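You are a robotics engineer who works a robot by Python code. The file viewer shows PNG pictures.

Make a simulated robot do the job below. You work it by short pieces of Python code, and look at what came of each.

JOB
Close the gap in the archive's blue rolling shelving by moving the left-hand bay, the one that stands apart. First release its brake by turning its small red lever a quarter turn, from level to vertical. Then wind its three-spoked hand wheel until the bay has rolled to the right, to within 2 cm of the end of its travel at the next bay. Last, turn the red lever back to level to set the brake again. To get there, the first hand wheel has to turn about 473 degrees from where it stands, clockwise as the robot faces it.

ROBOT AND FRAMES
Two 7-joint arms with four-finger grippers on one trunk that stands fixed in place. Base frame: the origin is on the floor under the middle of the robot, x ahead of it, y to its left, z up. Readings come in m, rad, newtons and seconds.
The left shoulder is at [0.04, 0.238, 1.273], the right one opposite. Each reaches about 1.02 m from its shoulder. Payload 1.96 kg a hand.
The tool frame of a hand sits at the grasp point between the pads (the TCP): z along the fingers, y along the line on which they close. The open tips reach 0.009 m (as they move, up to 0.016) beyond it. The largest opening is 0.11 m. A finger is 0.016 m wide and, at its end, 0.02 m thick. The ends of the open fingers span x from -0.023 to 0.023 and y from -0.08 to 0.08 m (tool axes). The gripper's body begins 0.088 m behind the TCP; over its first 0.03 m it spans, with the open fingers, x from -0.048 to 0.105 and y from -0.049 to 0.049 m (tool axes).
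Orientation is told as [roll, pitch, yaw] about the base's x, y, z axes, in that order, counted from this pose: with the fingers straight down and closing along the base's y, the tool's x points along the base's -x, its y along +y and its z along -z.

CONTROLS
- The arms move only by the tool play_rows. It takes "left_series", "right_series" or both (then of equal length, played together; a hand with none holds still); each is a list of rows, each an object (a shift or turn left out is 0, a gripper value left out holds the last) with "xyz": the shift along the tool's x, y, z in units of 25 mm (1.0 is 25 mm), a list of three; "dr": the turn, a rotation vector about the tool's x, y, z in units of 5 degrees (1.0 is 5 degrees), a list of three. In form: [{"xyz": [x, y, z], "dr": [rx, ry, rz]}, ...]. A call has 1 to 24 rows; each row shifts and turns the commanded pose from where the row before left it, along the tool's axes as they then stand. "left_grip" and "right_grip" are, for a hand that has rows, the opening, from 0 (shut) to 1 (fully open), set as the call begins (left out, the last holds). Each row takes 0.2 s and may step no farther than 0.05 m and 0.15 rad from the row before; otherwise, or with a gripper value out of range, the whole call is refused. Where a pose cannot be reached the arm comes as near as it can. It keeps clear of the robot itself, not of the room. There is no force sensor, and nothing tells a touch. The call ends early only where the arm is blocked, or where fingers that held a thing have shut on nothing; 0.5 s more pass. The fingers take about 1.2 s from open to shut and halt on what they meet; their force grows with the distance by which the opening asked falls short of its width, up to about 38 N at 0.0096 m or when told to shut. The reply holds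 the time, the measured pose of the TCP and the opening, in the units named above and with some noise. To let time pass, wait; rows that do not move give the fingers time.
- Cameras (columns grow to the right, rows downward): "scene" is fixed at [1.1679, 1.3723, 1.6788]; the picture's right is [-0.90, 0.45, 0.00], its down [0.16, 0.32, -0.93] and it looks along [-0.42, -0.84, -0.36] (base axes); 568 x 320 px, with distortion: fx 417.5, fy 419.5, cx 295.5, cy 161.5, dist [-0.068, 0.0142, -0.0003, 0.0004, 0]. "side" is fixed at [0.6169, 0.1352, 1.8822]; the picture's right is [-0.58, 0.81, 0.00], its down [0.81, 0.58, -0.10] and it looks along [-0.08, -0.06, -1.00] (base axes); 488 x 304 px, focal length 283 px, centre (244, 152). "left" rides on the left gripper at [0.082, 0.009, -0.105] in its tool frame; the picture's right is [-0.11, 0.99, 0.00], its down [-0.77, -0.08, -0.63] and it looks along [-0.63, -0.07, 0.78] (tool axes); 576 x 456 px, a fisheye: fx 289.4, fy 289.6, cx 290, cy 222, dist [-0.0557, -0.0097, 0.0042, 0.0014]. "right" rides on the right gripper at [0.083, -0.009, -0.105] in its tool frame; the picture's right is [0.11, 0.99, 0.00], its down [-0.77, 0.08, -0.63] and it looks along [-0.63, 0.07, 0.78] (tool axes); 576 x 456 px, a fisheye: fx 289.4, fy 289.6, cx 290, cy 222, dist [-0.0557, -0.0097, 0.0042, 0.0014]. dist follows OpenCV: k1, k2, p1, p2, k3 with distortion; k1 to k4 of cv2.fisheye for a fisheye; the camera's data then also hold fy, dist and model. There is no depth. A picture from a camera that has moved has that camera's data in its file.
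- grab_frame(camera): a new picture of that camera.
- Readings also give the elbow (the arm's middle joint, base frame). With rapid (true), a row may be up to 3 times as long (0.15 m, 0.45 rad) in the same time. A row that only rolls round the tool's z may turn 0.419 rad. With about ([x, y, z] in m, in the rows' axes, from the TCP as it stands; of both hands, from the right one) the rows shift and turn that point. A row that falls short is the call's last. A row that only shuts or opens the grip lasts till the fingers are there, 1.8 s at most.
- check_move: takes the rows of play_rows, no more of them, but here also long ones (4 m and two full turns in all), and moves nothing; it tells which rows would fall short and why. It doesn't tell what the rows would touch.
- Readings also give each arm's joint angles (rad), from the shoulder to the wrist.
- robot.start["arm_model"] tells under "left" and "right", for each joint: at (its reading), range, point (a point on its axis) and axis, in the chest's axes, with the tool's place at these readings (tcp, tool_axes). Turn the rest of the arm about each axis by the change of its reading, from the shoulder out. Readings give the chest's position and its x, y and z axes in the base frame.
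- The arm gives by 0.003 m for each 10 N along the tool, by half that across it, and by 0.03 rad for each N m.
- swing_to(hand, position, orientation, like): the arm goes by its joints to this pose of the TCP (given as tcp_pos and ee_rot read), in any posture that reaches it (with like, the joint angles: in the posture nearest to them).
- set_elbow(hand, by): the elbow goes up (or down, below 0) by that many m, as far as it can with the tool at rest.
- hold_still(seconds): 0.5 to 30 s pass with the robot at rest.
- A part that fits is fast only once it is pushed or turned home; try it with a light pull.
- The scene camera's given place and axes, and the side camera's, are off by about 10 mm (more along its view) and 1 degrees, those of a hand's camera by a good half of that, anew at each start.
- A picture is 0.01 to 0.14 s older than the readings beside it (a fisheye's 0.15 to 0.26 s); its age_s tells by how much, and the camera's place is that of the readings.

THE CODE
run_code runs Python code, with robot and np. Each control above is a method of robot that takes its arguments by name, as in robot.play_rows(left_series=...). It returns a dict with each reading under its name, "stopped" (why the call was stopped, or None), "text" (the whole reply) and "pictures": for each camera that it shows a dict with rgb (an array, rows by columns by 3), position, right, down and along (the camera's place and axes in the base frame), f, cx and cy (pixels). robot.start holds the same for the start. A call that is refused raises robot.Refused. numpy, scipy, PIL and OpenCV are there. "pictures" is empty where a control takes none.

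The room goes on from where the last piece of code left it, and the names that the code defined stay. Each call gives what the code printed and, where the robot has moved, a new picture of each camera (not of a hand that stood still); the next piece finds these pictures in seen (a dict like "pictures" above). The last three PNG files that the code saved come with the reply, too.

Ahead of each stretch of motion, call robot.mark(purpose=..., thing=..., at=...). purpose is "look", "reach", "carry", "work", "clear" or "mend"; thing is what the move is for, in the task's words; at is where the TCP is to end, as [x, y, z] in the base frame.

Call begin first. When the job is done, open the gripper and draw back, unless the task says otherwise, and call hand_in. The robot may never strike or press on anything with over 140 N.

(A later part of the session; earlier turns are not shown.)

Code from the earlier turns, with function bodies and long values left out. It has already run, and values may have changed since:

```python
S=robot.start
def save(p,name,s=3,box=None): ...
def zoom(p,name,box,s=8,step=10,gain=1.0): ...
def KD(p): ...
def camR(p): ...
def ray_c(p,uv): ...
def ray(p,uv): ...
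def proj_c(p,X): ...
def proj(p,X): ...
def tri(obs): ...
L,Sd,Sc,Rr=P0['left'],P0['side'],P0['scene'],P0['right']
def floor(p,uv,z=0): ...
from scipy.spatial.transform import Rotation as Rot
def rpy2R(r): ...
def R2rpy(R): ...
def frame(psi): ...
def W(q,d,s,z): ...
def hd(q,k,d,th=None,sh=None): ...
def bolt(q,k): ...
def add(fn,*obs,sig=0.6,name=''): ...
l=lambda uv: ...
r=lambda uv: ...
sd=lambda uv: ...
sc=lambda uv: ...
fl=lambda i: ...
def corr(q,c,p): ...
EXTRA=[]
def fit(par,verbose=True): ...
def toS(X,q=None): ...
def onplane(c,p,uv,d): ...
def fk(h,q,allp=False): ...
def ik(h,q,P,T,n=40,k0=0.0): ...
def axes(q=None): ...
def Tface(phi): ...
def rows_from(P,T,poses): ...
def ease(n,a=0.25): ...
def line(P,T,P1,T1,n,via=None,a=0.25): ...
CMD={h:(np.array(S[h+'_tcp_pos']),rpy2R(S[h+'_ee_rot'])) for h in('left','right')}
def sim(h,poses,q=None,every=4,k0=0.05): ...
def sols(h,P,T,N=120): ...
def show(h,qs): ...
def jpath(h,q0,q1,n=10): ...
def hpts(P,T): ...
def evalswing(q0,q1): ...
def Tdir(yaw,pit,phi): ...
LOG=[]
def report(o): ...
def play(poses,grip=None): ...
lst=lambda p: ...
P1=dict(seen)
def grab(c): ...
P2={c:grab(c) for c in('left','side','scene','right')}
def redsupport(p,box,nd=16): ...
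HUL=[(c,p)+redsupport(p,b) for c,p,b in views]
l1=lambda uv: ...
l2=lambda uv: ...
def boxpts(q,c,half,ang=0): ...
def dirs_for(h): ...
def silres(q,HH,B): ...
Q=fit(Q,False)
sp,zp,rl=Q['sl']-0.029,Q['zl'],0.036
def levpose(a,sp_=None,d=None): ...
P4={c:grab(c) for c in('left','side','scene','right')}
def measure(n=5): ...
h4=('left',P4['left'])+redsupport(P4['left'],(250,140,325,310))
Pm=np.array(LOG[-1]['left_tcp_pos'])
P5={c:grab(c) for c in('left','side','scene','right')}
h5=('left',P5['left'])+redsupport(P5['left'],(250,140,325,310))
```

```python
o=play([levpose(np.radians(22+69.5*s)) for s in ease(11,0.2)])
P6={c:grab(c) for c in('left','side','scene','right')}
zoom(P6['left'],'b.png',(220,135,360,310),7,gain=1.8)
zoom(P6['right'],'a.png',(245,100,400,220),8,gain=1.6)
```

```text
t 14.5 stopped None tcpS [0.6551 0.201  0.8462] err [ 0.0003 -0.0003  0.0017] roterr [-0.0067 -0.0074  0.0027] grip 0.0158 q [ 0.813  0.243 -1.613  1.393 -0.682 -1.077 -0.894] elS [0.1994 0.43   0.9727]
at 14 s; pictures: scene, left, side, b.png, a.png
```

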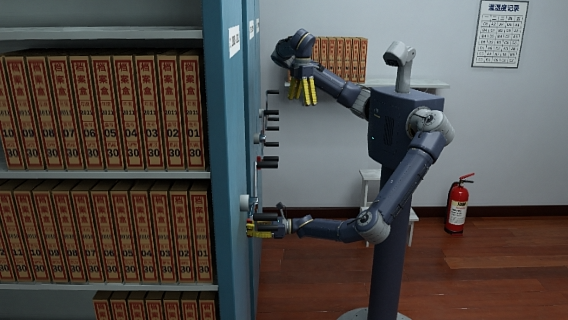

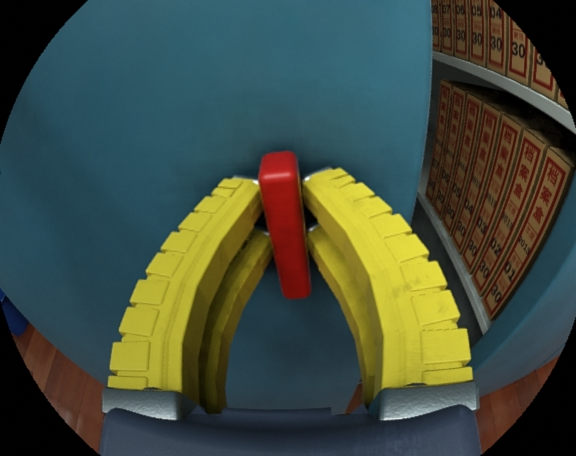

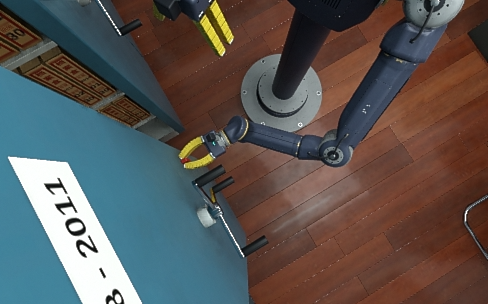

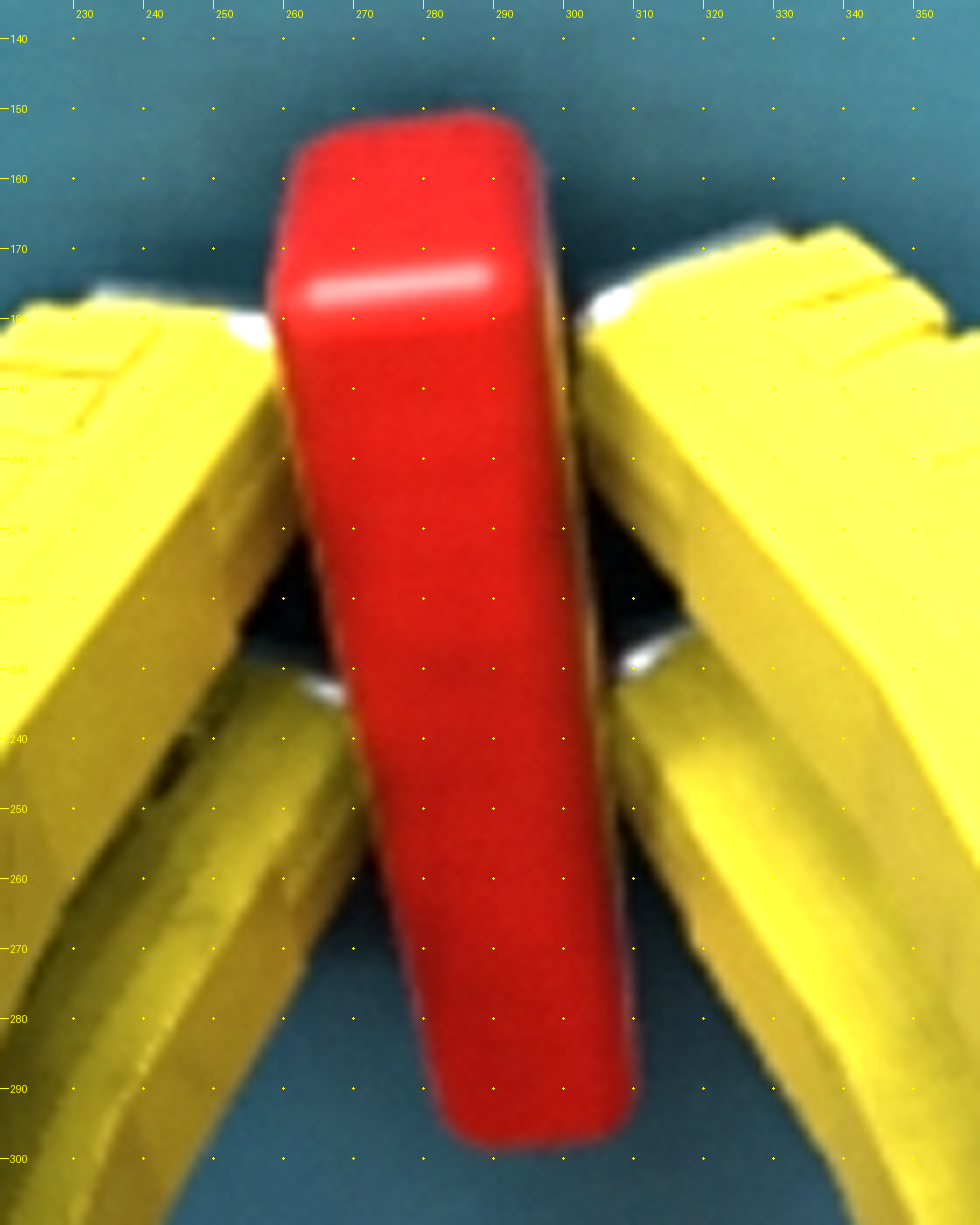

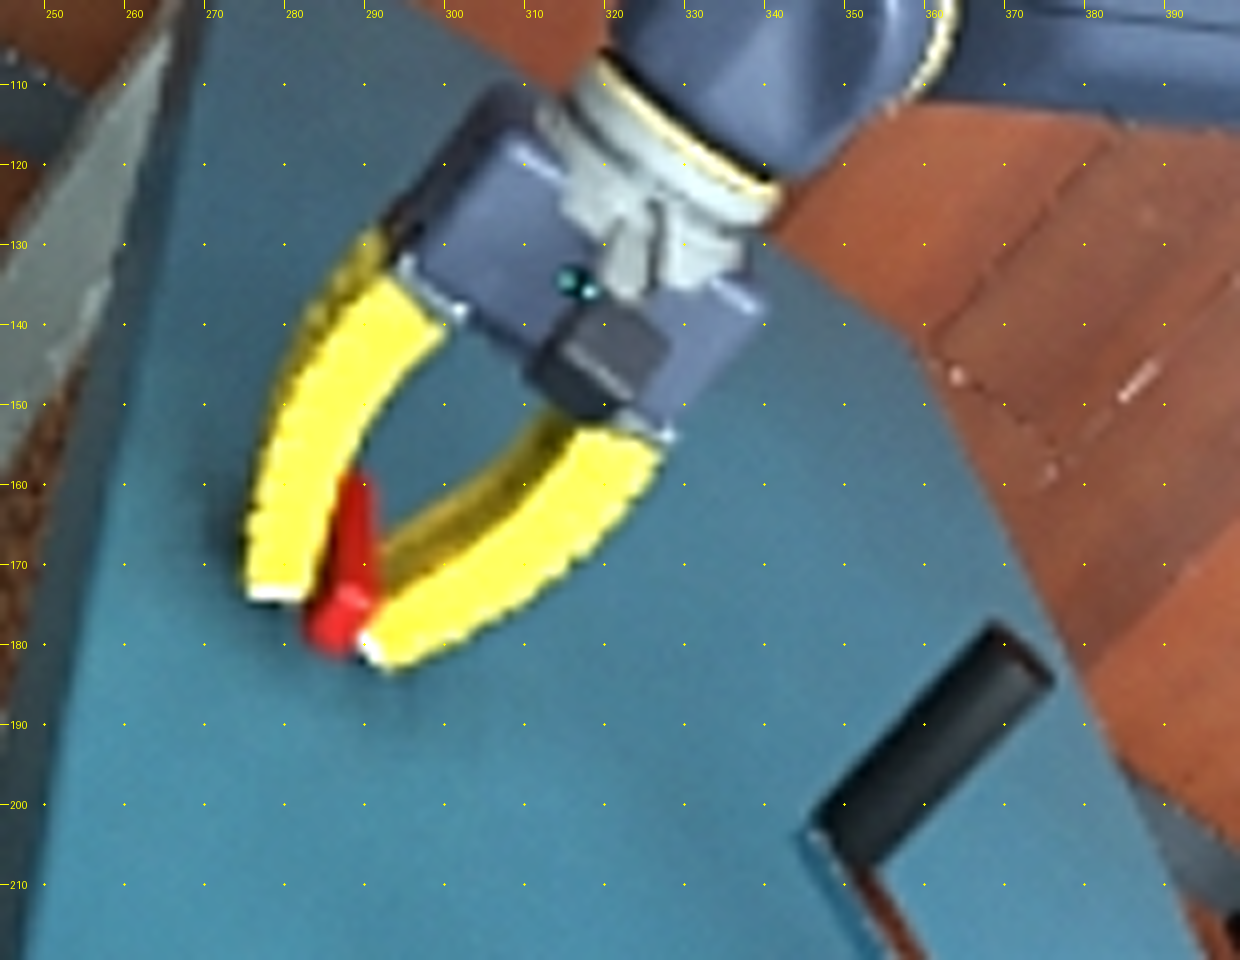

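```python
T0=Tface(0)
Pc=W(Q,0.535,0.235,0.862)
robot.mark(purpose='clear',thing='red brake lever',at=lst(Pc))
o=play([CMD['left']]+line(*CMD['left'],Pc,T0,6,via=W(Q,0.57,sp,zp+rl),a=0.3),0.48)
P7={'left':grab('left')}
hS=toS(hd(Q,1,0.59))
robot.mark(purpose='reach',thing='handle of the three-spoked hand wheel',at=lst(hd(Q,1,0.59)))
o=play(line(*CMD['left'],hd(Q,1,0.508),T0,6,via=W(Q,0.50,0.28,0.885),a=0.3))
P8={c:grab(c) for c in('left','side','scene','right')}
save(P7['left'],'a.png',2.5)
zoom(P8['left'],'b.png',(150,0,400,260),5,gain=1.8)
print(proj(corr(Q,'left',P8['left']),[hd(Q,1,Q['dt']),hd(Q,1,Q['db'])]))
```

```text
t 16.7 stopped None tcpS [0.5349 0.2369 0.8624] err [-0.0001  0.0019  0.0004] roterr [-0.0015  0.0024  0.002 ] grip 0.0533 q [ 0.719  0.487 -1.616  1.791 -0.654 -1.213 -0.969] elS [0.1148 0.5043 0.9649]
t 18.3 stopped None tcpS [0.5091 0.3473 0.9193] err [ 0.0011 -0.0002  0.0009] roterr [-0.0023  0.003   0.002 ] grip 0.0533 q [ 0.82   0.745 -1.616  1.948 -0.648 -1.105 -0.925] elS [0.0646 0.5865 1.0343]
[[289.316  189.7962]
 [288.8035 136.6327]]
at 18 s; pictures: scene, left, side, a.png, b.png
```

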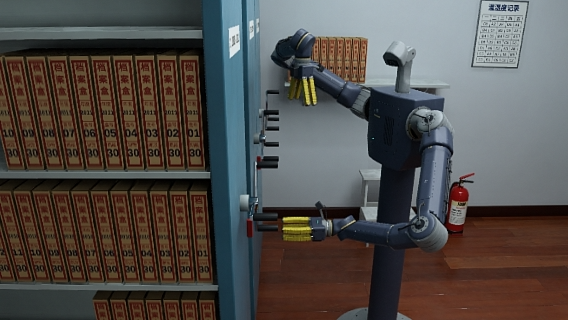

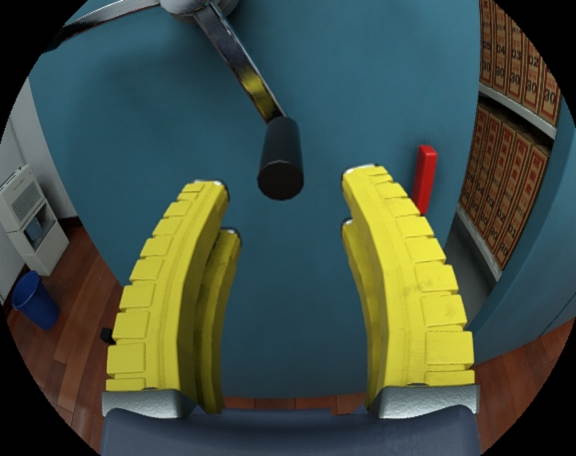

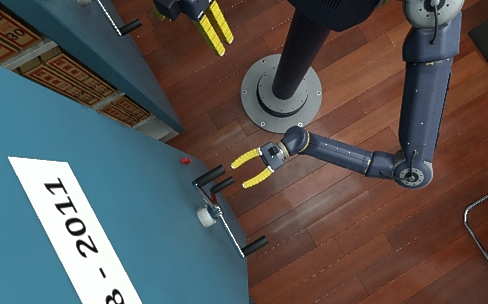

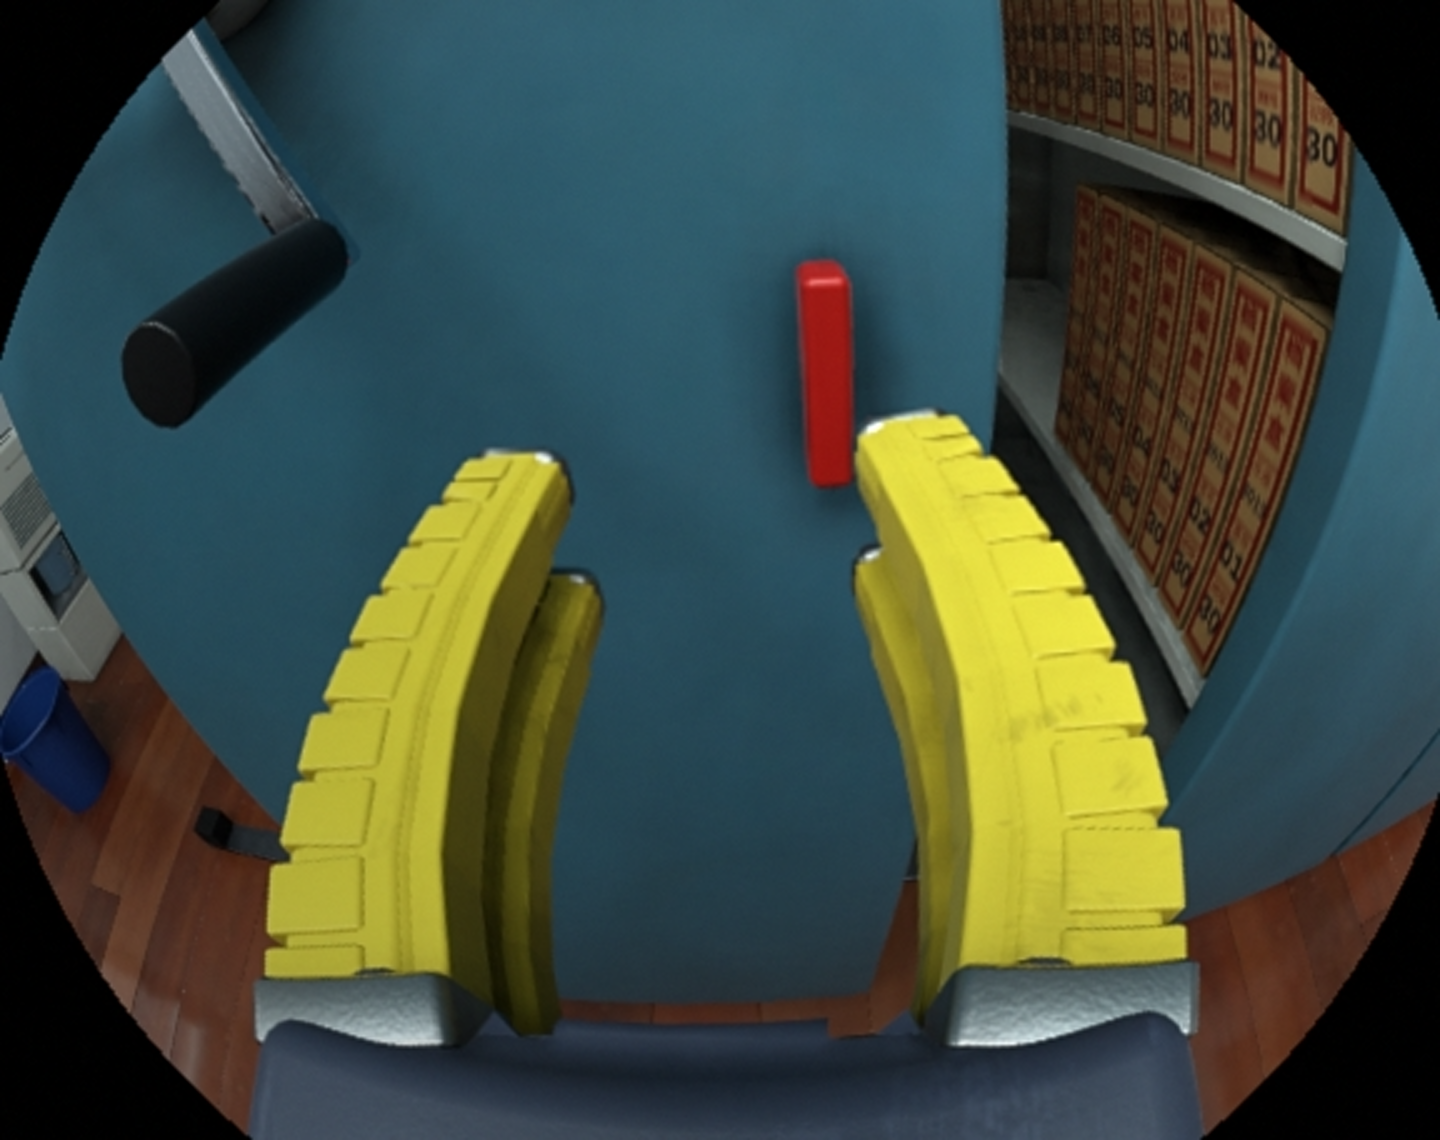

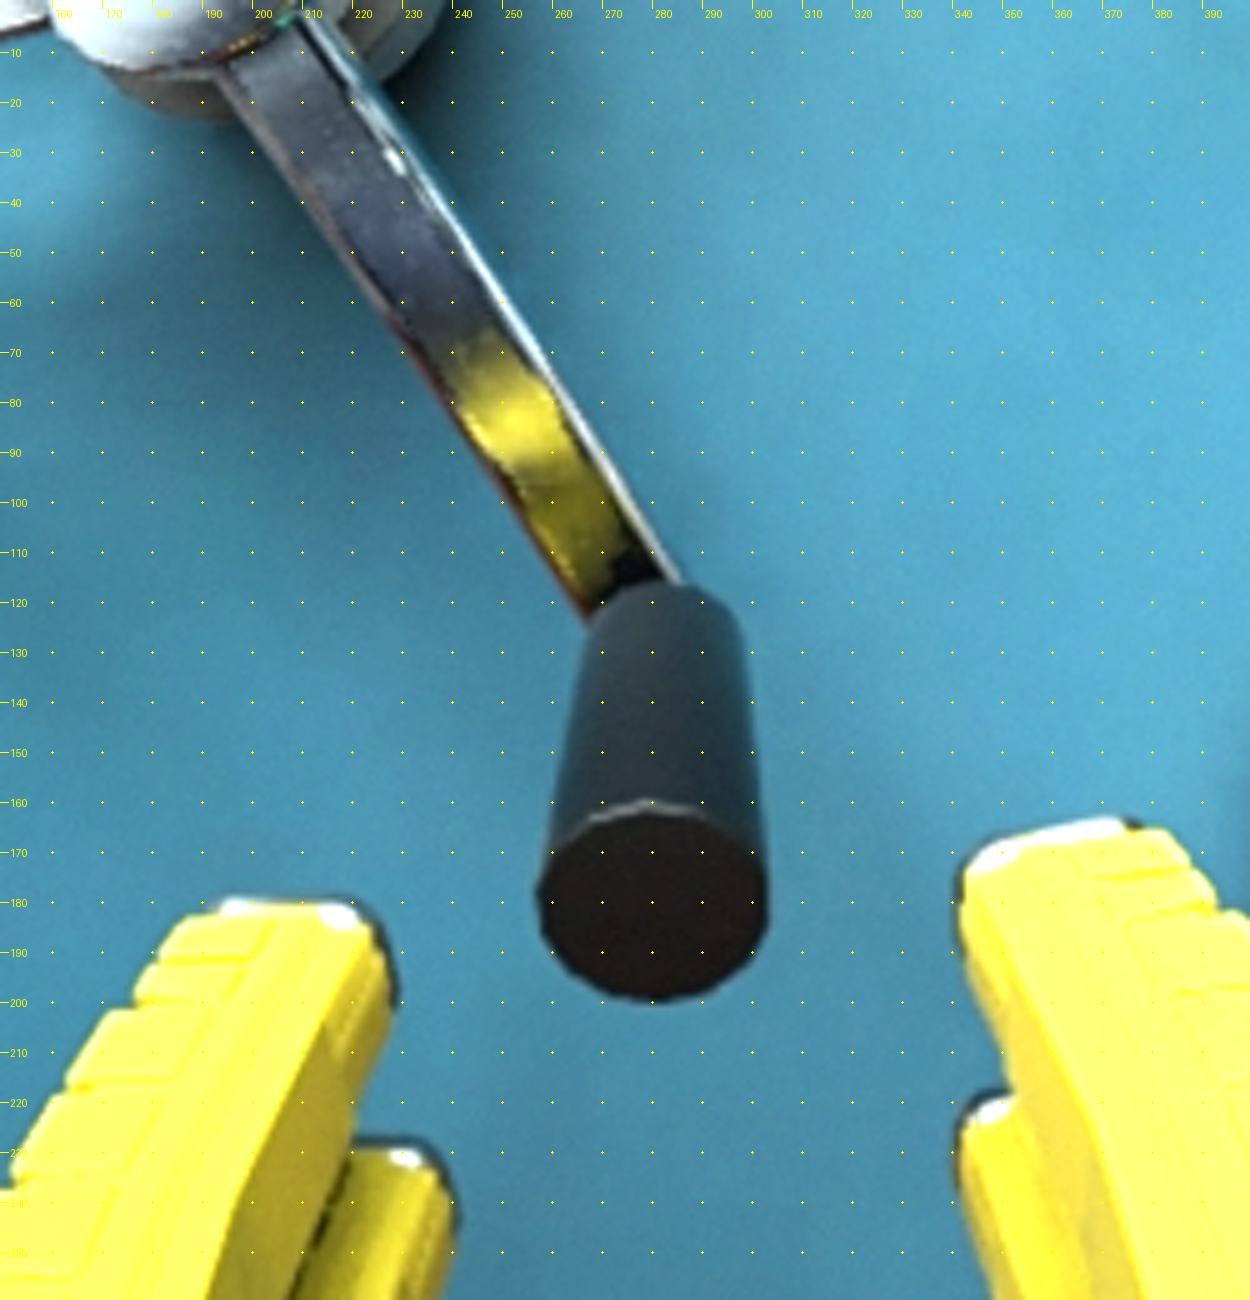

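```python
zoom(P7['left'],'a.png',(35,0,160,180),7,gain=2.0)
PIC={id(p):n for n,p in [('L',L),('P1',P1['left']),('P2',P2['left']),('P4',P4['left']),('P7',P7['left']),('P8',P8['left'])]}
def corr(q,c,p):
    R=camR(p); e=np.array([q[c+str(i)] for i in range(6)])
    n=PIC.get(id(p))
    if n and n+'_0' in q: e=e+np.array([q[n+'_%d'%i] for i in range(6)])
    R2=R@Rot.from_rotvec(e[3:]).as_matrix()
    p2=dict(p); p2['position']=np.array(p['position'])+R@e[:3]; p2['right'],p2['down'],p2['along']=R2.T
    return p2
for n in PIC.values():
    for i in range(6): Q[n+'_%d'%i]=0.
# camera in the tool frame
o=LOG[-1];Pt=np.array(o['left_tcp_pos']);Tt=rpy2R(o['left_ee_rot'])
ct=[]
for o_,p_ in [(S,L),(LOG[0],P1['left']),(LOG[1],P2['left']),(LOG[3],P4['left']),(LOG[4],P5['left']),(LOG[5],P6['left']),(LOG[6],P7['left']),(LOG[7],P8['left'])]:
    Tt=rpy2R(o_['left_ee_rot']);ct.append((Tt.T@(p_['position']-np.array(o_['left_tcp_pos'])),Tt.T@camR(p_)));print(ct[-1][0])
CT=dict(P8['left']);CT['position']=np.mean([c[0] for c in ct],0);CT['right'],CT['down'],CT['along']=Rot.from_matrix([c[1] for c in ct]).mean().as_matrix().T
print(CT['position'],proj(corr(Q,'left',CT),[[.015,0,.012],[-.015,0,.012]]))
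add(lambda q:np.array([.015,0,q['ftz']]),('left',CT,(284.7,184.5)),name='ft',sig=1.5)
add(lambda q:np.array([-.015,0,q['ftz']]),('left',CT,(290.7,233.5)),name='ft',sig=1.5)
add(lambda q:hd(q,1,q['dt']),('left',P8['left'],(280.2,180.7)),('left',P7['left'],(62.9,149.5)),name='t1')
add(lambda q:hd(q,1,q['db']),('left',P8['left'],(282.5,130.8)),name='b1',sig=1)
h7=('left',P7['left'])+redsupport(P7['left'],(310,96,342,200))
HUL.append(h4)
EXTRA.append(lambda q:[q[n+'_%d'%i]/[.001,.001,.001,.002,.002,.002][i] for n in PIC.values() for i in range(6) if n+'_0' in q]+[(q['ftz']-0.012)/0.003])
Q['ftz']=0.012
Q=fit(Q)
print(toS(CMD['left'][0]),toS(hd(Q,1,Q['dt'])))
```

```text
[ 0.0816  0.0087 -0.1035]
[ 0.0846  0.0074 -0.1041]
[ 0.0832  0.008  -0.1038]
[ 0.0822  0.007  -0.1053]
[ 0.0828  0.0077 -0.1045]
[ 0.0825  0.0091 -0.1037]
[ 0.0821  0.0089 -0.1045]
[ 0.0821  0.0073 -0.1036]
[ 0.0826  0.008  -0.1041] [[285.4775 185.0084]
 [291.7537 233.0398]]
cost 39.36765891509343
{'psi': (-0.4113, 0.0021), 'df': (0.672, 0.0024), 'sh': (0.4025, 0.0013), 'zh': (1.051, 0.0011), 'R': (0.1395, 0.0006), 'th': (0.6478, 0.0038), 'dt': (0.5387, 0.0011), 'dh': (0.6086, 0.0015), 'db': (0.6155, 0.0013), 'dl': (0.6565, 0.0012), 'sl': (0.2317, 0.0013), 'zl': (0.8115, 0.001), 'sr': (0.1327, 0.0028), 'sL': (0.6704, 0.0037), 'zb': (0.0235, 0.0083), 's2': (-0.112, 0.0034), 'th2': (-0.0032, 0.0086), 's2h': (-0.3777, 0.0024), 'br': (0.2462, 0.0016), 'bz': (0.0469, 0.0085), 'ba': (0.0877, 0.0056), 'f1x': (0.3857, 0.0034), 'f1y': (-0.3301, 0.003), 'f2x': (0.4416, 0.0033), 'f2y': (-0.2029, 0.0029), 'f3x': (0.3102, 0.0033), 'f3y': (-0.1454, 0.0028), 'f4x': (0.3643, 0.0033), 'f4y': (-0.0153, 0.0029), 'left0': (0.0014, 0.0007), 'left1': (-0.0026, 0.0008), 'left2': (-0.0029, 0.0014), 'left3': (-0.0024, 0.0019), 'left4':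 (0.0093, 0.0021), 'left5': (0.001, 0.002), 'right0': (0.0073, 0.0022), 'right1': (0.0067, 0.0018), 'right2': (0.0068, 0.0024), 'right3': (-0.0057, 0.0025), 'right4': (0.0101, 0.003), 'right5': (-0.008, 0.002), 'side0': (-0.0007, 0.0022), 'side1': (-0.0013, 0.0025), 'side2': (0.0063, 0.0036), 'side3': (-0.0004, 0.0021), 'side4': (0.0034, 0.0018), 'side5': (-0.0006, 0.003), 'scene0': (-0.0046, 0.0047), 'scene1': (-0.0026, 0.004), 'scene2': (-0.0073, 0.0078), 'scene3': (0.0168, 0.0021), 'scene4': (-0.0121, 0.0025), 'scene5': (-0.015, 0.0047), 's3h': (-0.9436, 0.0122), 'dl2': (0.6578, 0.0021), 'sl2': (-0.199, 0.0044), 'zl2': (0.8419, 0.0021), 'ha': (0.0112, 0.0007), 'hb': (0.0385, 0.0005), 'hc': (0.0071, 0.0002), 'ha2': (0.0097, 0.0017), 'hb2': (0.0386, 0.0014), 'hc2': (0.01, 0.0043), 'L_0': (-0.0001, 0.0009), 'L_1': (0.0004, 0.001), 'L_2': (-0.0003, 0.001), 'L_3': (0.0003, 0.0017), 'L_4': (-0.0007, 0.0017), 'L_5': (-0.0015, 0.0017), 'P1_0': (0.0007, 0.0009), 'P1_1': (0.0006, 0.0008), 'P1_2': (0.0006, 0.0009), 'P1_3': (0.0008, 0.0016), 'P1_4': (0.0023, 0.0019), 'P1_5': (-0.0003, 0.0017), 'P2_0': (0.0013, 0.0009), 'P2_1': (-0.0005, 0.0008), 'P2_2': (-0.0006, 0.0009), 'P2_3': (-0.0018, 0.0018), 'P2_4': (-0.0, 0.0018), 'P2_5': (0.0021, 0.0021), 'P4_0': (-0.0008, 0.0008), 'P4_1': (-0.0014, 0.0009), 'P4_2': (-0.0, 0.0009), 'P4_3': (0.0007, 0.002), 'P4_4': (-0.0002, 0.002), 'P4_5': (-0.0005, 0.002), 'P7_0': (0.0002, 0.0009), 'P7_1': (-0.0008, 0.0009), 'P7_2': (-0.0, 0.0009), 'P7_3': (0.0003, 0.002), 'P7_4': (0.0001, 0.002), 'P7_5': (0.0004, 0.002), 'P8_0': (0.0022, 0.0011), 'P8_1': (0.0022, 0.0009), 'P8_2': (0.0002, 0.001), 'P8_3': (-0.0008, 0.002), 'P8_4': (0.0009, 0.002), 'P8_5': (0.0001, 0.002), 'ftz': (0.0112, 0.0014)}
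b0 right [ 0.296  -1.5209]
hub right [1.2814 1.1907]
ft left [-1.8255  0.5424]
ft left [-1.2702 -0.6941]
[0.508  0.3474 0.9184] [0.5387 0.3482 0.9225]
at 18 s; pictures: a.png
```

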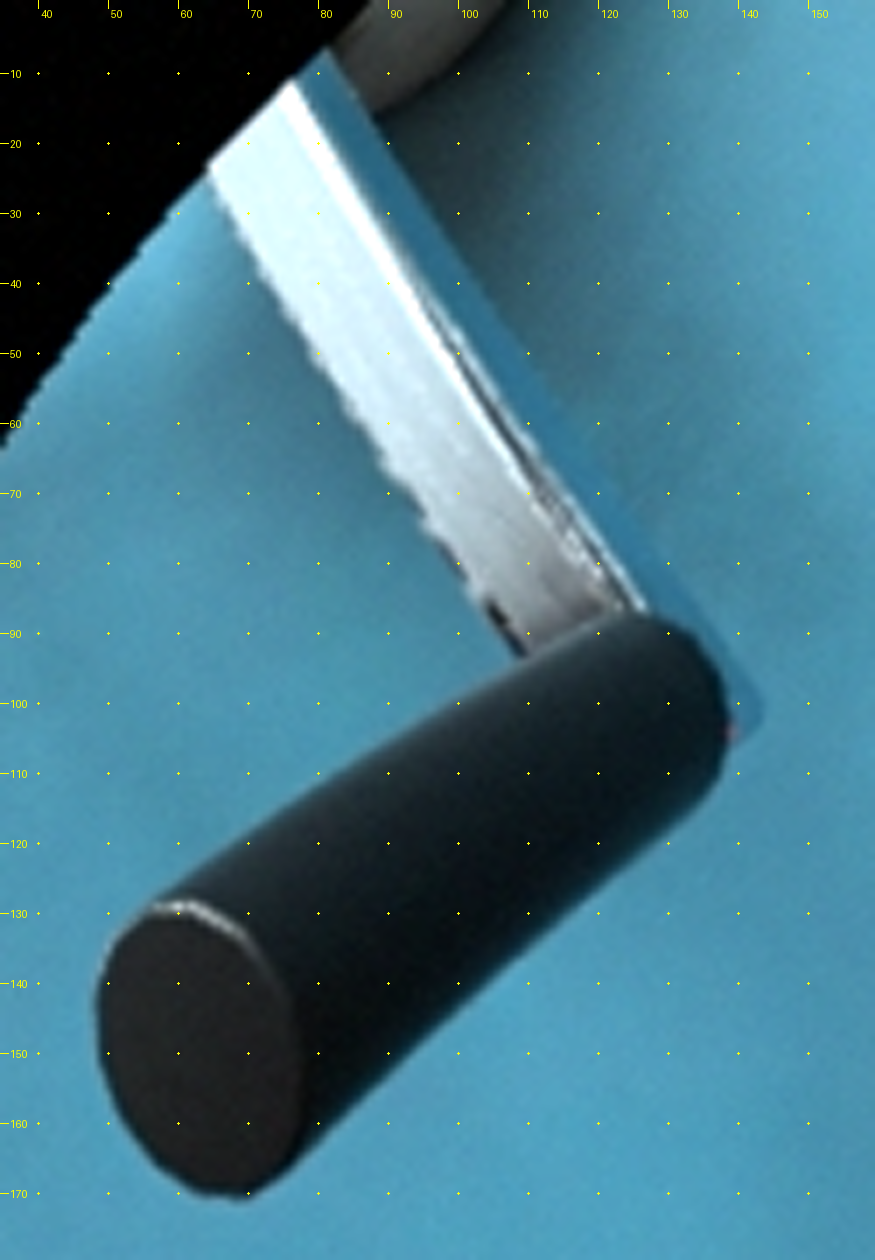

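```python
def intool(uv,z):
    o_,v=ray(corr(Q,'left',CT),uv);return o_+v*(z-o_[2])/v[2]
print(intool((280.2,180.7),Q['dt']-0.5083),intool((282.5,130.8),Q['db']-0.5083))
CMD['left']=(CMD['left'][0]+W(Q,0.0003,-0.0003,0.0008),CMD['left'][1])
T0=Tface(0);dH=0.586
Ph=hd(Q,1,dH)+W(Q,0,0.0012,0)
robot.mark(purpose='reach',thing='handle of the three-spoked hand wheel',at=lst(Ph))
o=play(line(*CMD['left'],Ph,T0,5,a=0.35))
P9={'left':grab('left')}
o=play([CMD['left']],0.135)
P10={c:grab(c) for c in('left','side','scene','right')}
zoom(P9['left'],'a.png',(190,130,400,370),5,gain=1.5)
zoom(P10['left'],'b.png',(190,130,400,370),5,gain=1.5)
zoom(P10['right'],'c.png',(300,120,440,300),6,gain=1.5)
```

```text
[ 0.0061 -0.0028  0.0304] [ 0.0058 -0.0027  0.1072]
t 19.5 stopped None tcpS [0.587  0.349  0.9214] err [ 0.001  -0.0004 -0.0011] roterr [-0.0021 -0.0031  0.0009] grip 0.0533 q [ 0.904  0.632 -1.6    1.761 -0.625 -1.007 -0.909] elS [0.1187 0.568  1.0391]
t 20.5 stopped None tcpS [0.5857 0.3476 0.9219] err [-0.0003 -0.0018 -0.0006] roterr [-0.0035 -0.0014 -0.0011] grip 0.0168 q [ 0.904  0.63  -1.602  1.761 -0.623 -1.007 -0.909] elS [0.1188 0.5676 1.0383]
at 21 s; pictures: scene, left, side, a.png, b.png, c.png
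```

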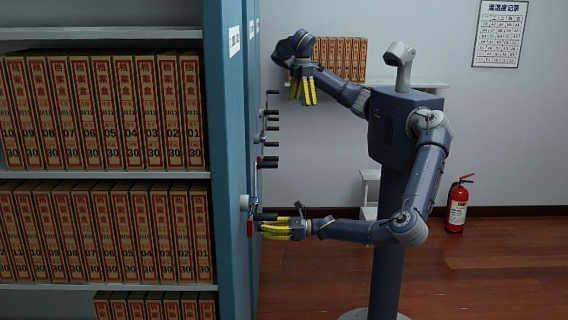

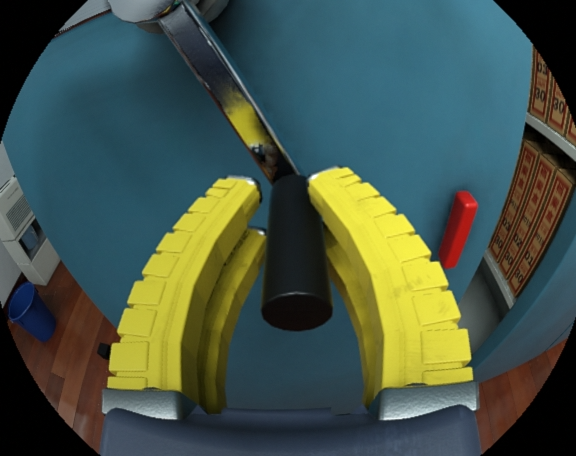

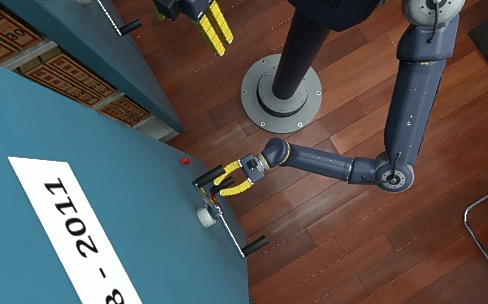

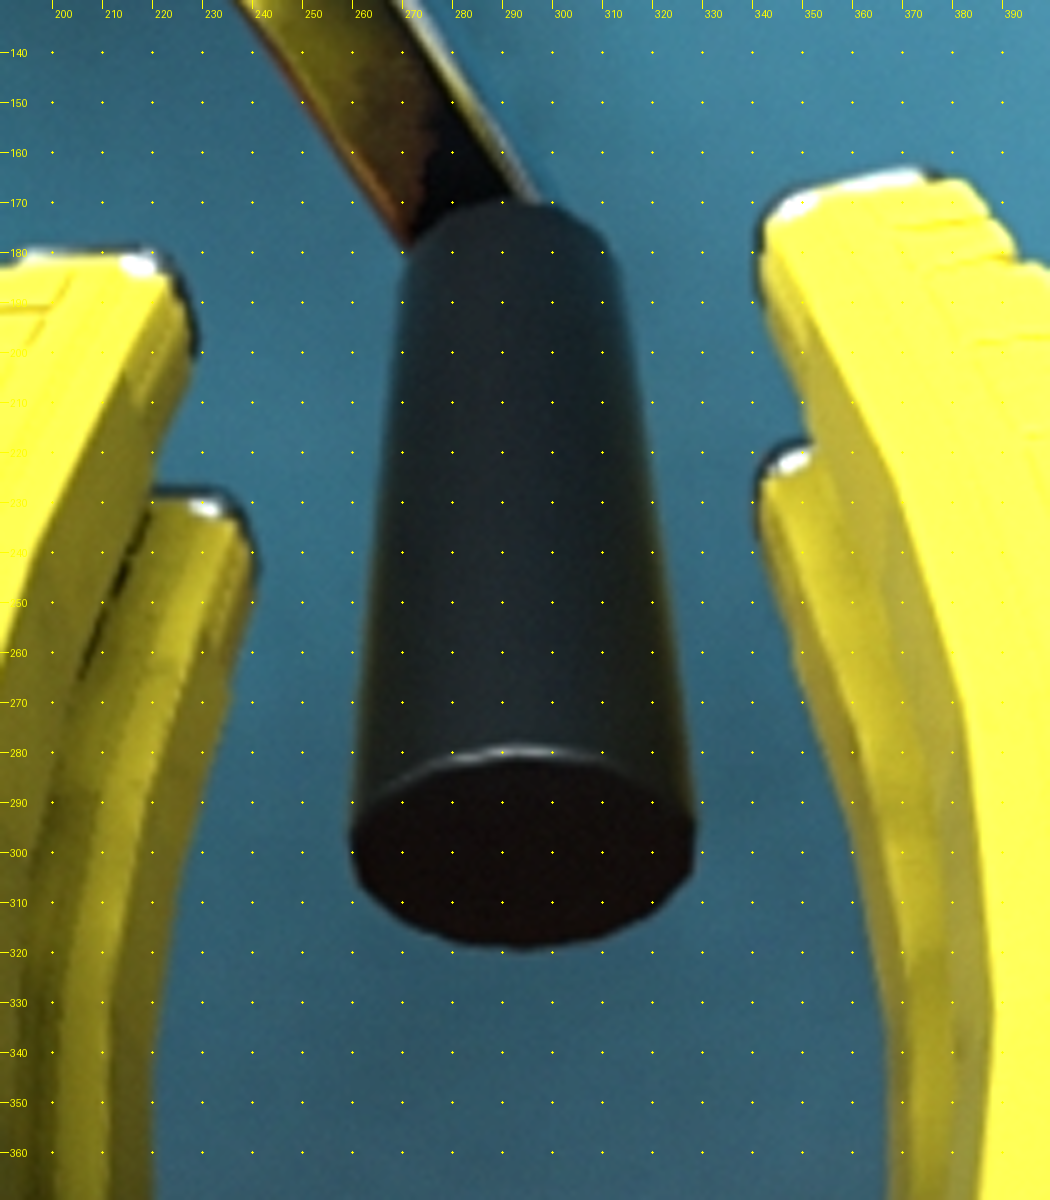

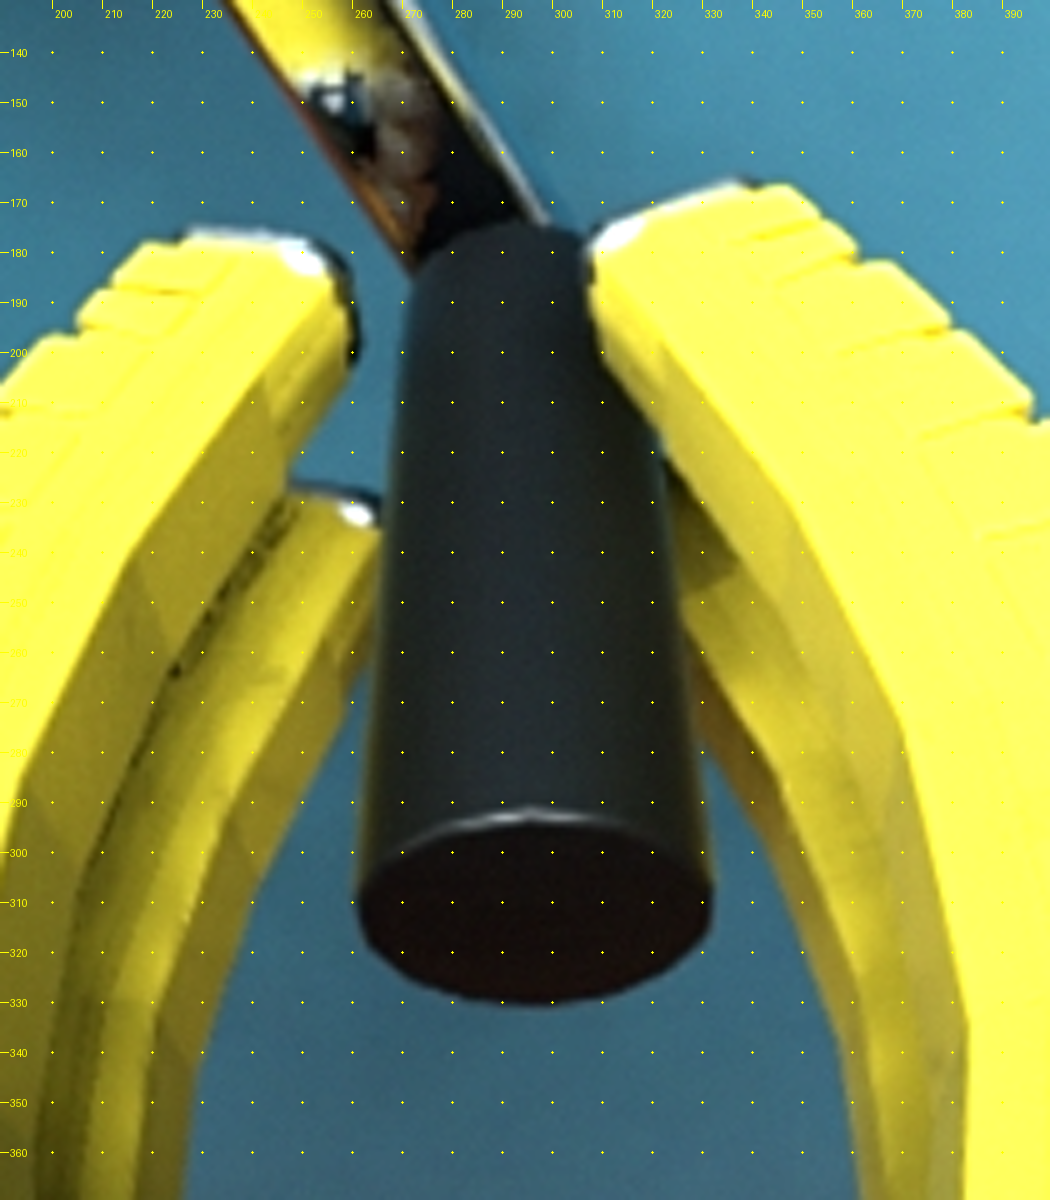

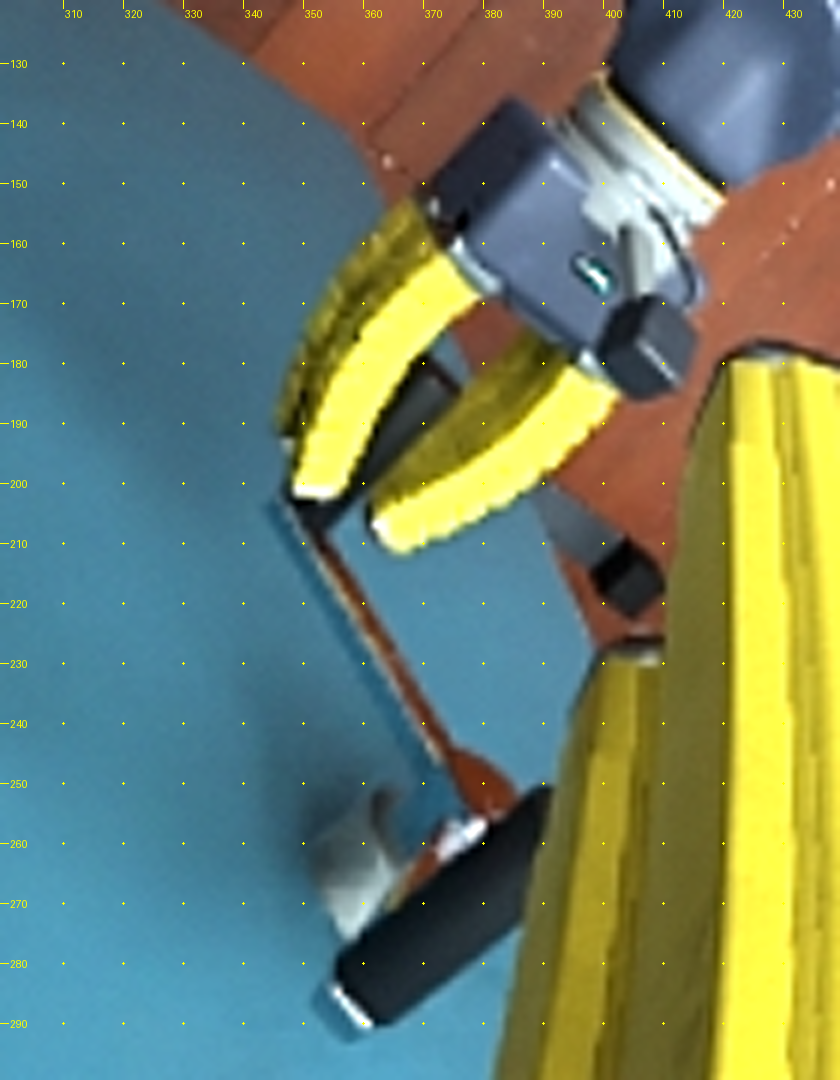

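```python
print(intool((294.2,299.5),Q['dt']-dH),intool((296.7,311.5),Q['dt']-dH))
kk=0.22/np.radians(473)
def crank(a): 
    a=np.radians(a);return hd(Q,1,dH,Q['th']+a,Q['sh']-kk*a),T0
robot.mark(purpose='work',thing='three-spoked hand wheel: wind clockwise to roll the bay right',at=lst(crank(465)[0]))
o=play([crank(100*s) for s in ease(14,0.22)],0.09)
P11={c:grab(c) for c in('left','side','scene','right')}
zoom(P11['left'],'a.png',(190,130,400,370),5,gain=1.5)
zoom(P11['right'],'b.png',(215,50,420,300),5,gain=1.5)
zoom(P11['side'],'c.png',(150,115,290,260),8,gain=1.4)
```

```text
[ 0.0058  0.0035 -0.0473] [-0.0019  0.0037 -0.0473]
t 23.7 stopped None tcpS [0.5847 0.4923 1.0183] err [-0.0013  0.0004 -0.0016] roterr [ 0.0001 -0.0002 -0.0003] grip 0.0124 q [ 1.114  0.878 -1.611  1.78  -0.649 -0.73  -0.834] elS [0.066  0.6379 1.136 ]
at 24 s; pictures: scene, left, side, a.png, b.png, c.png
```

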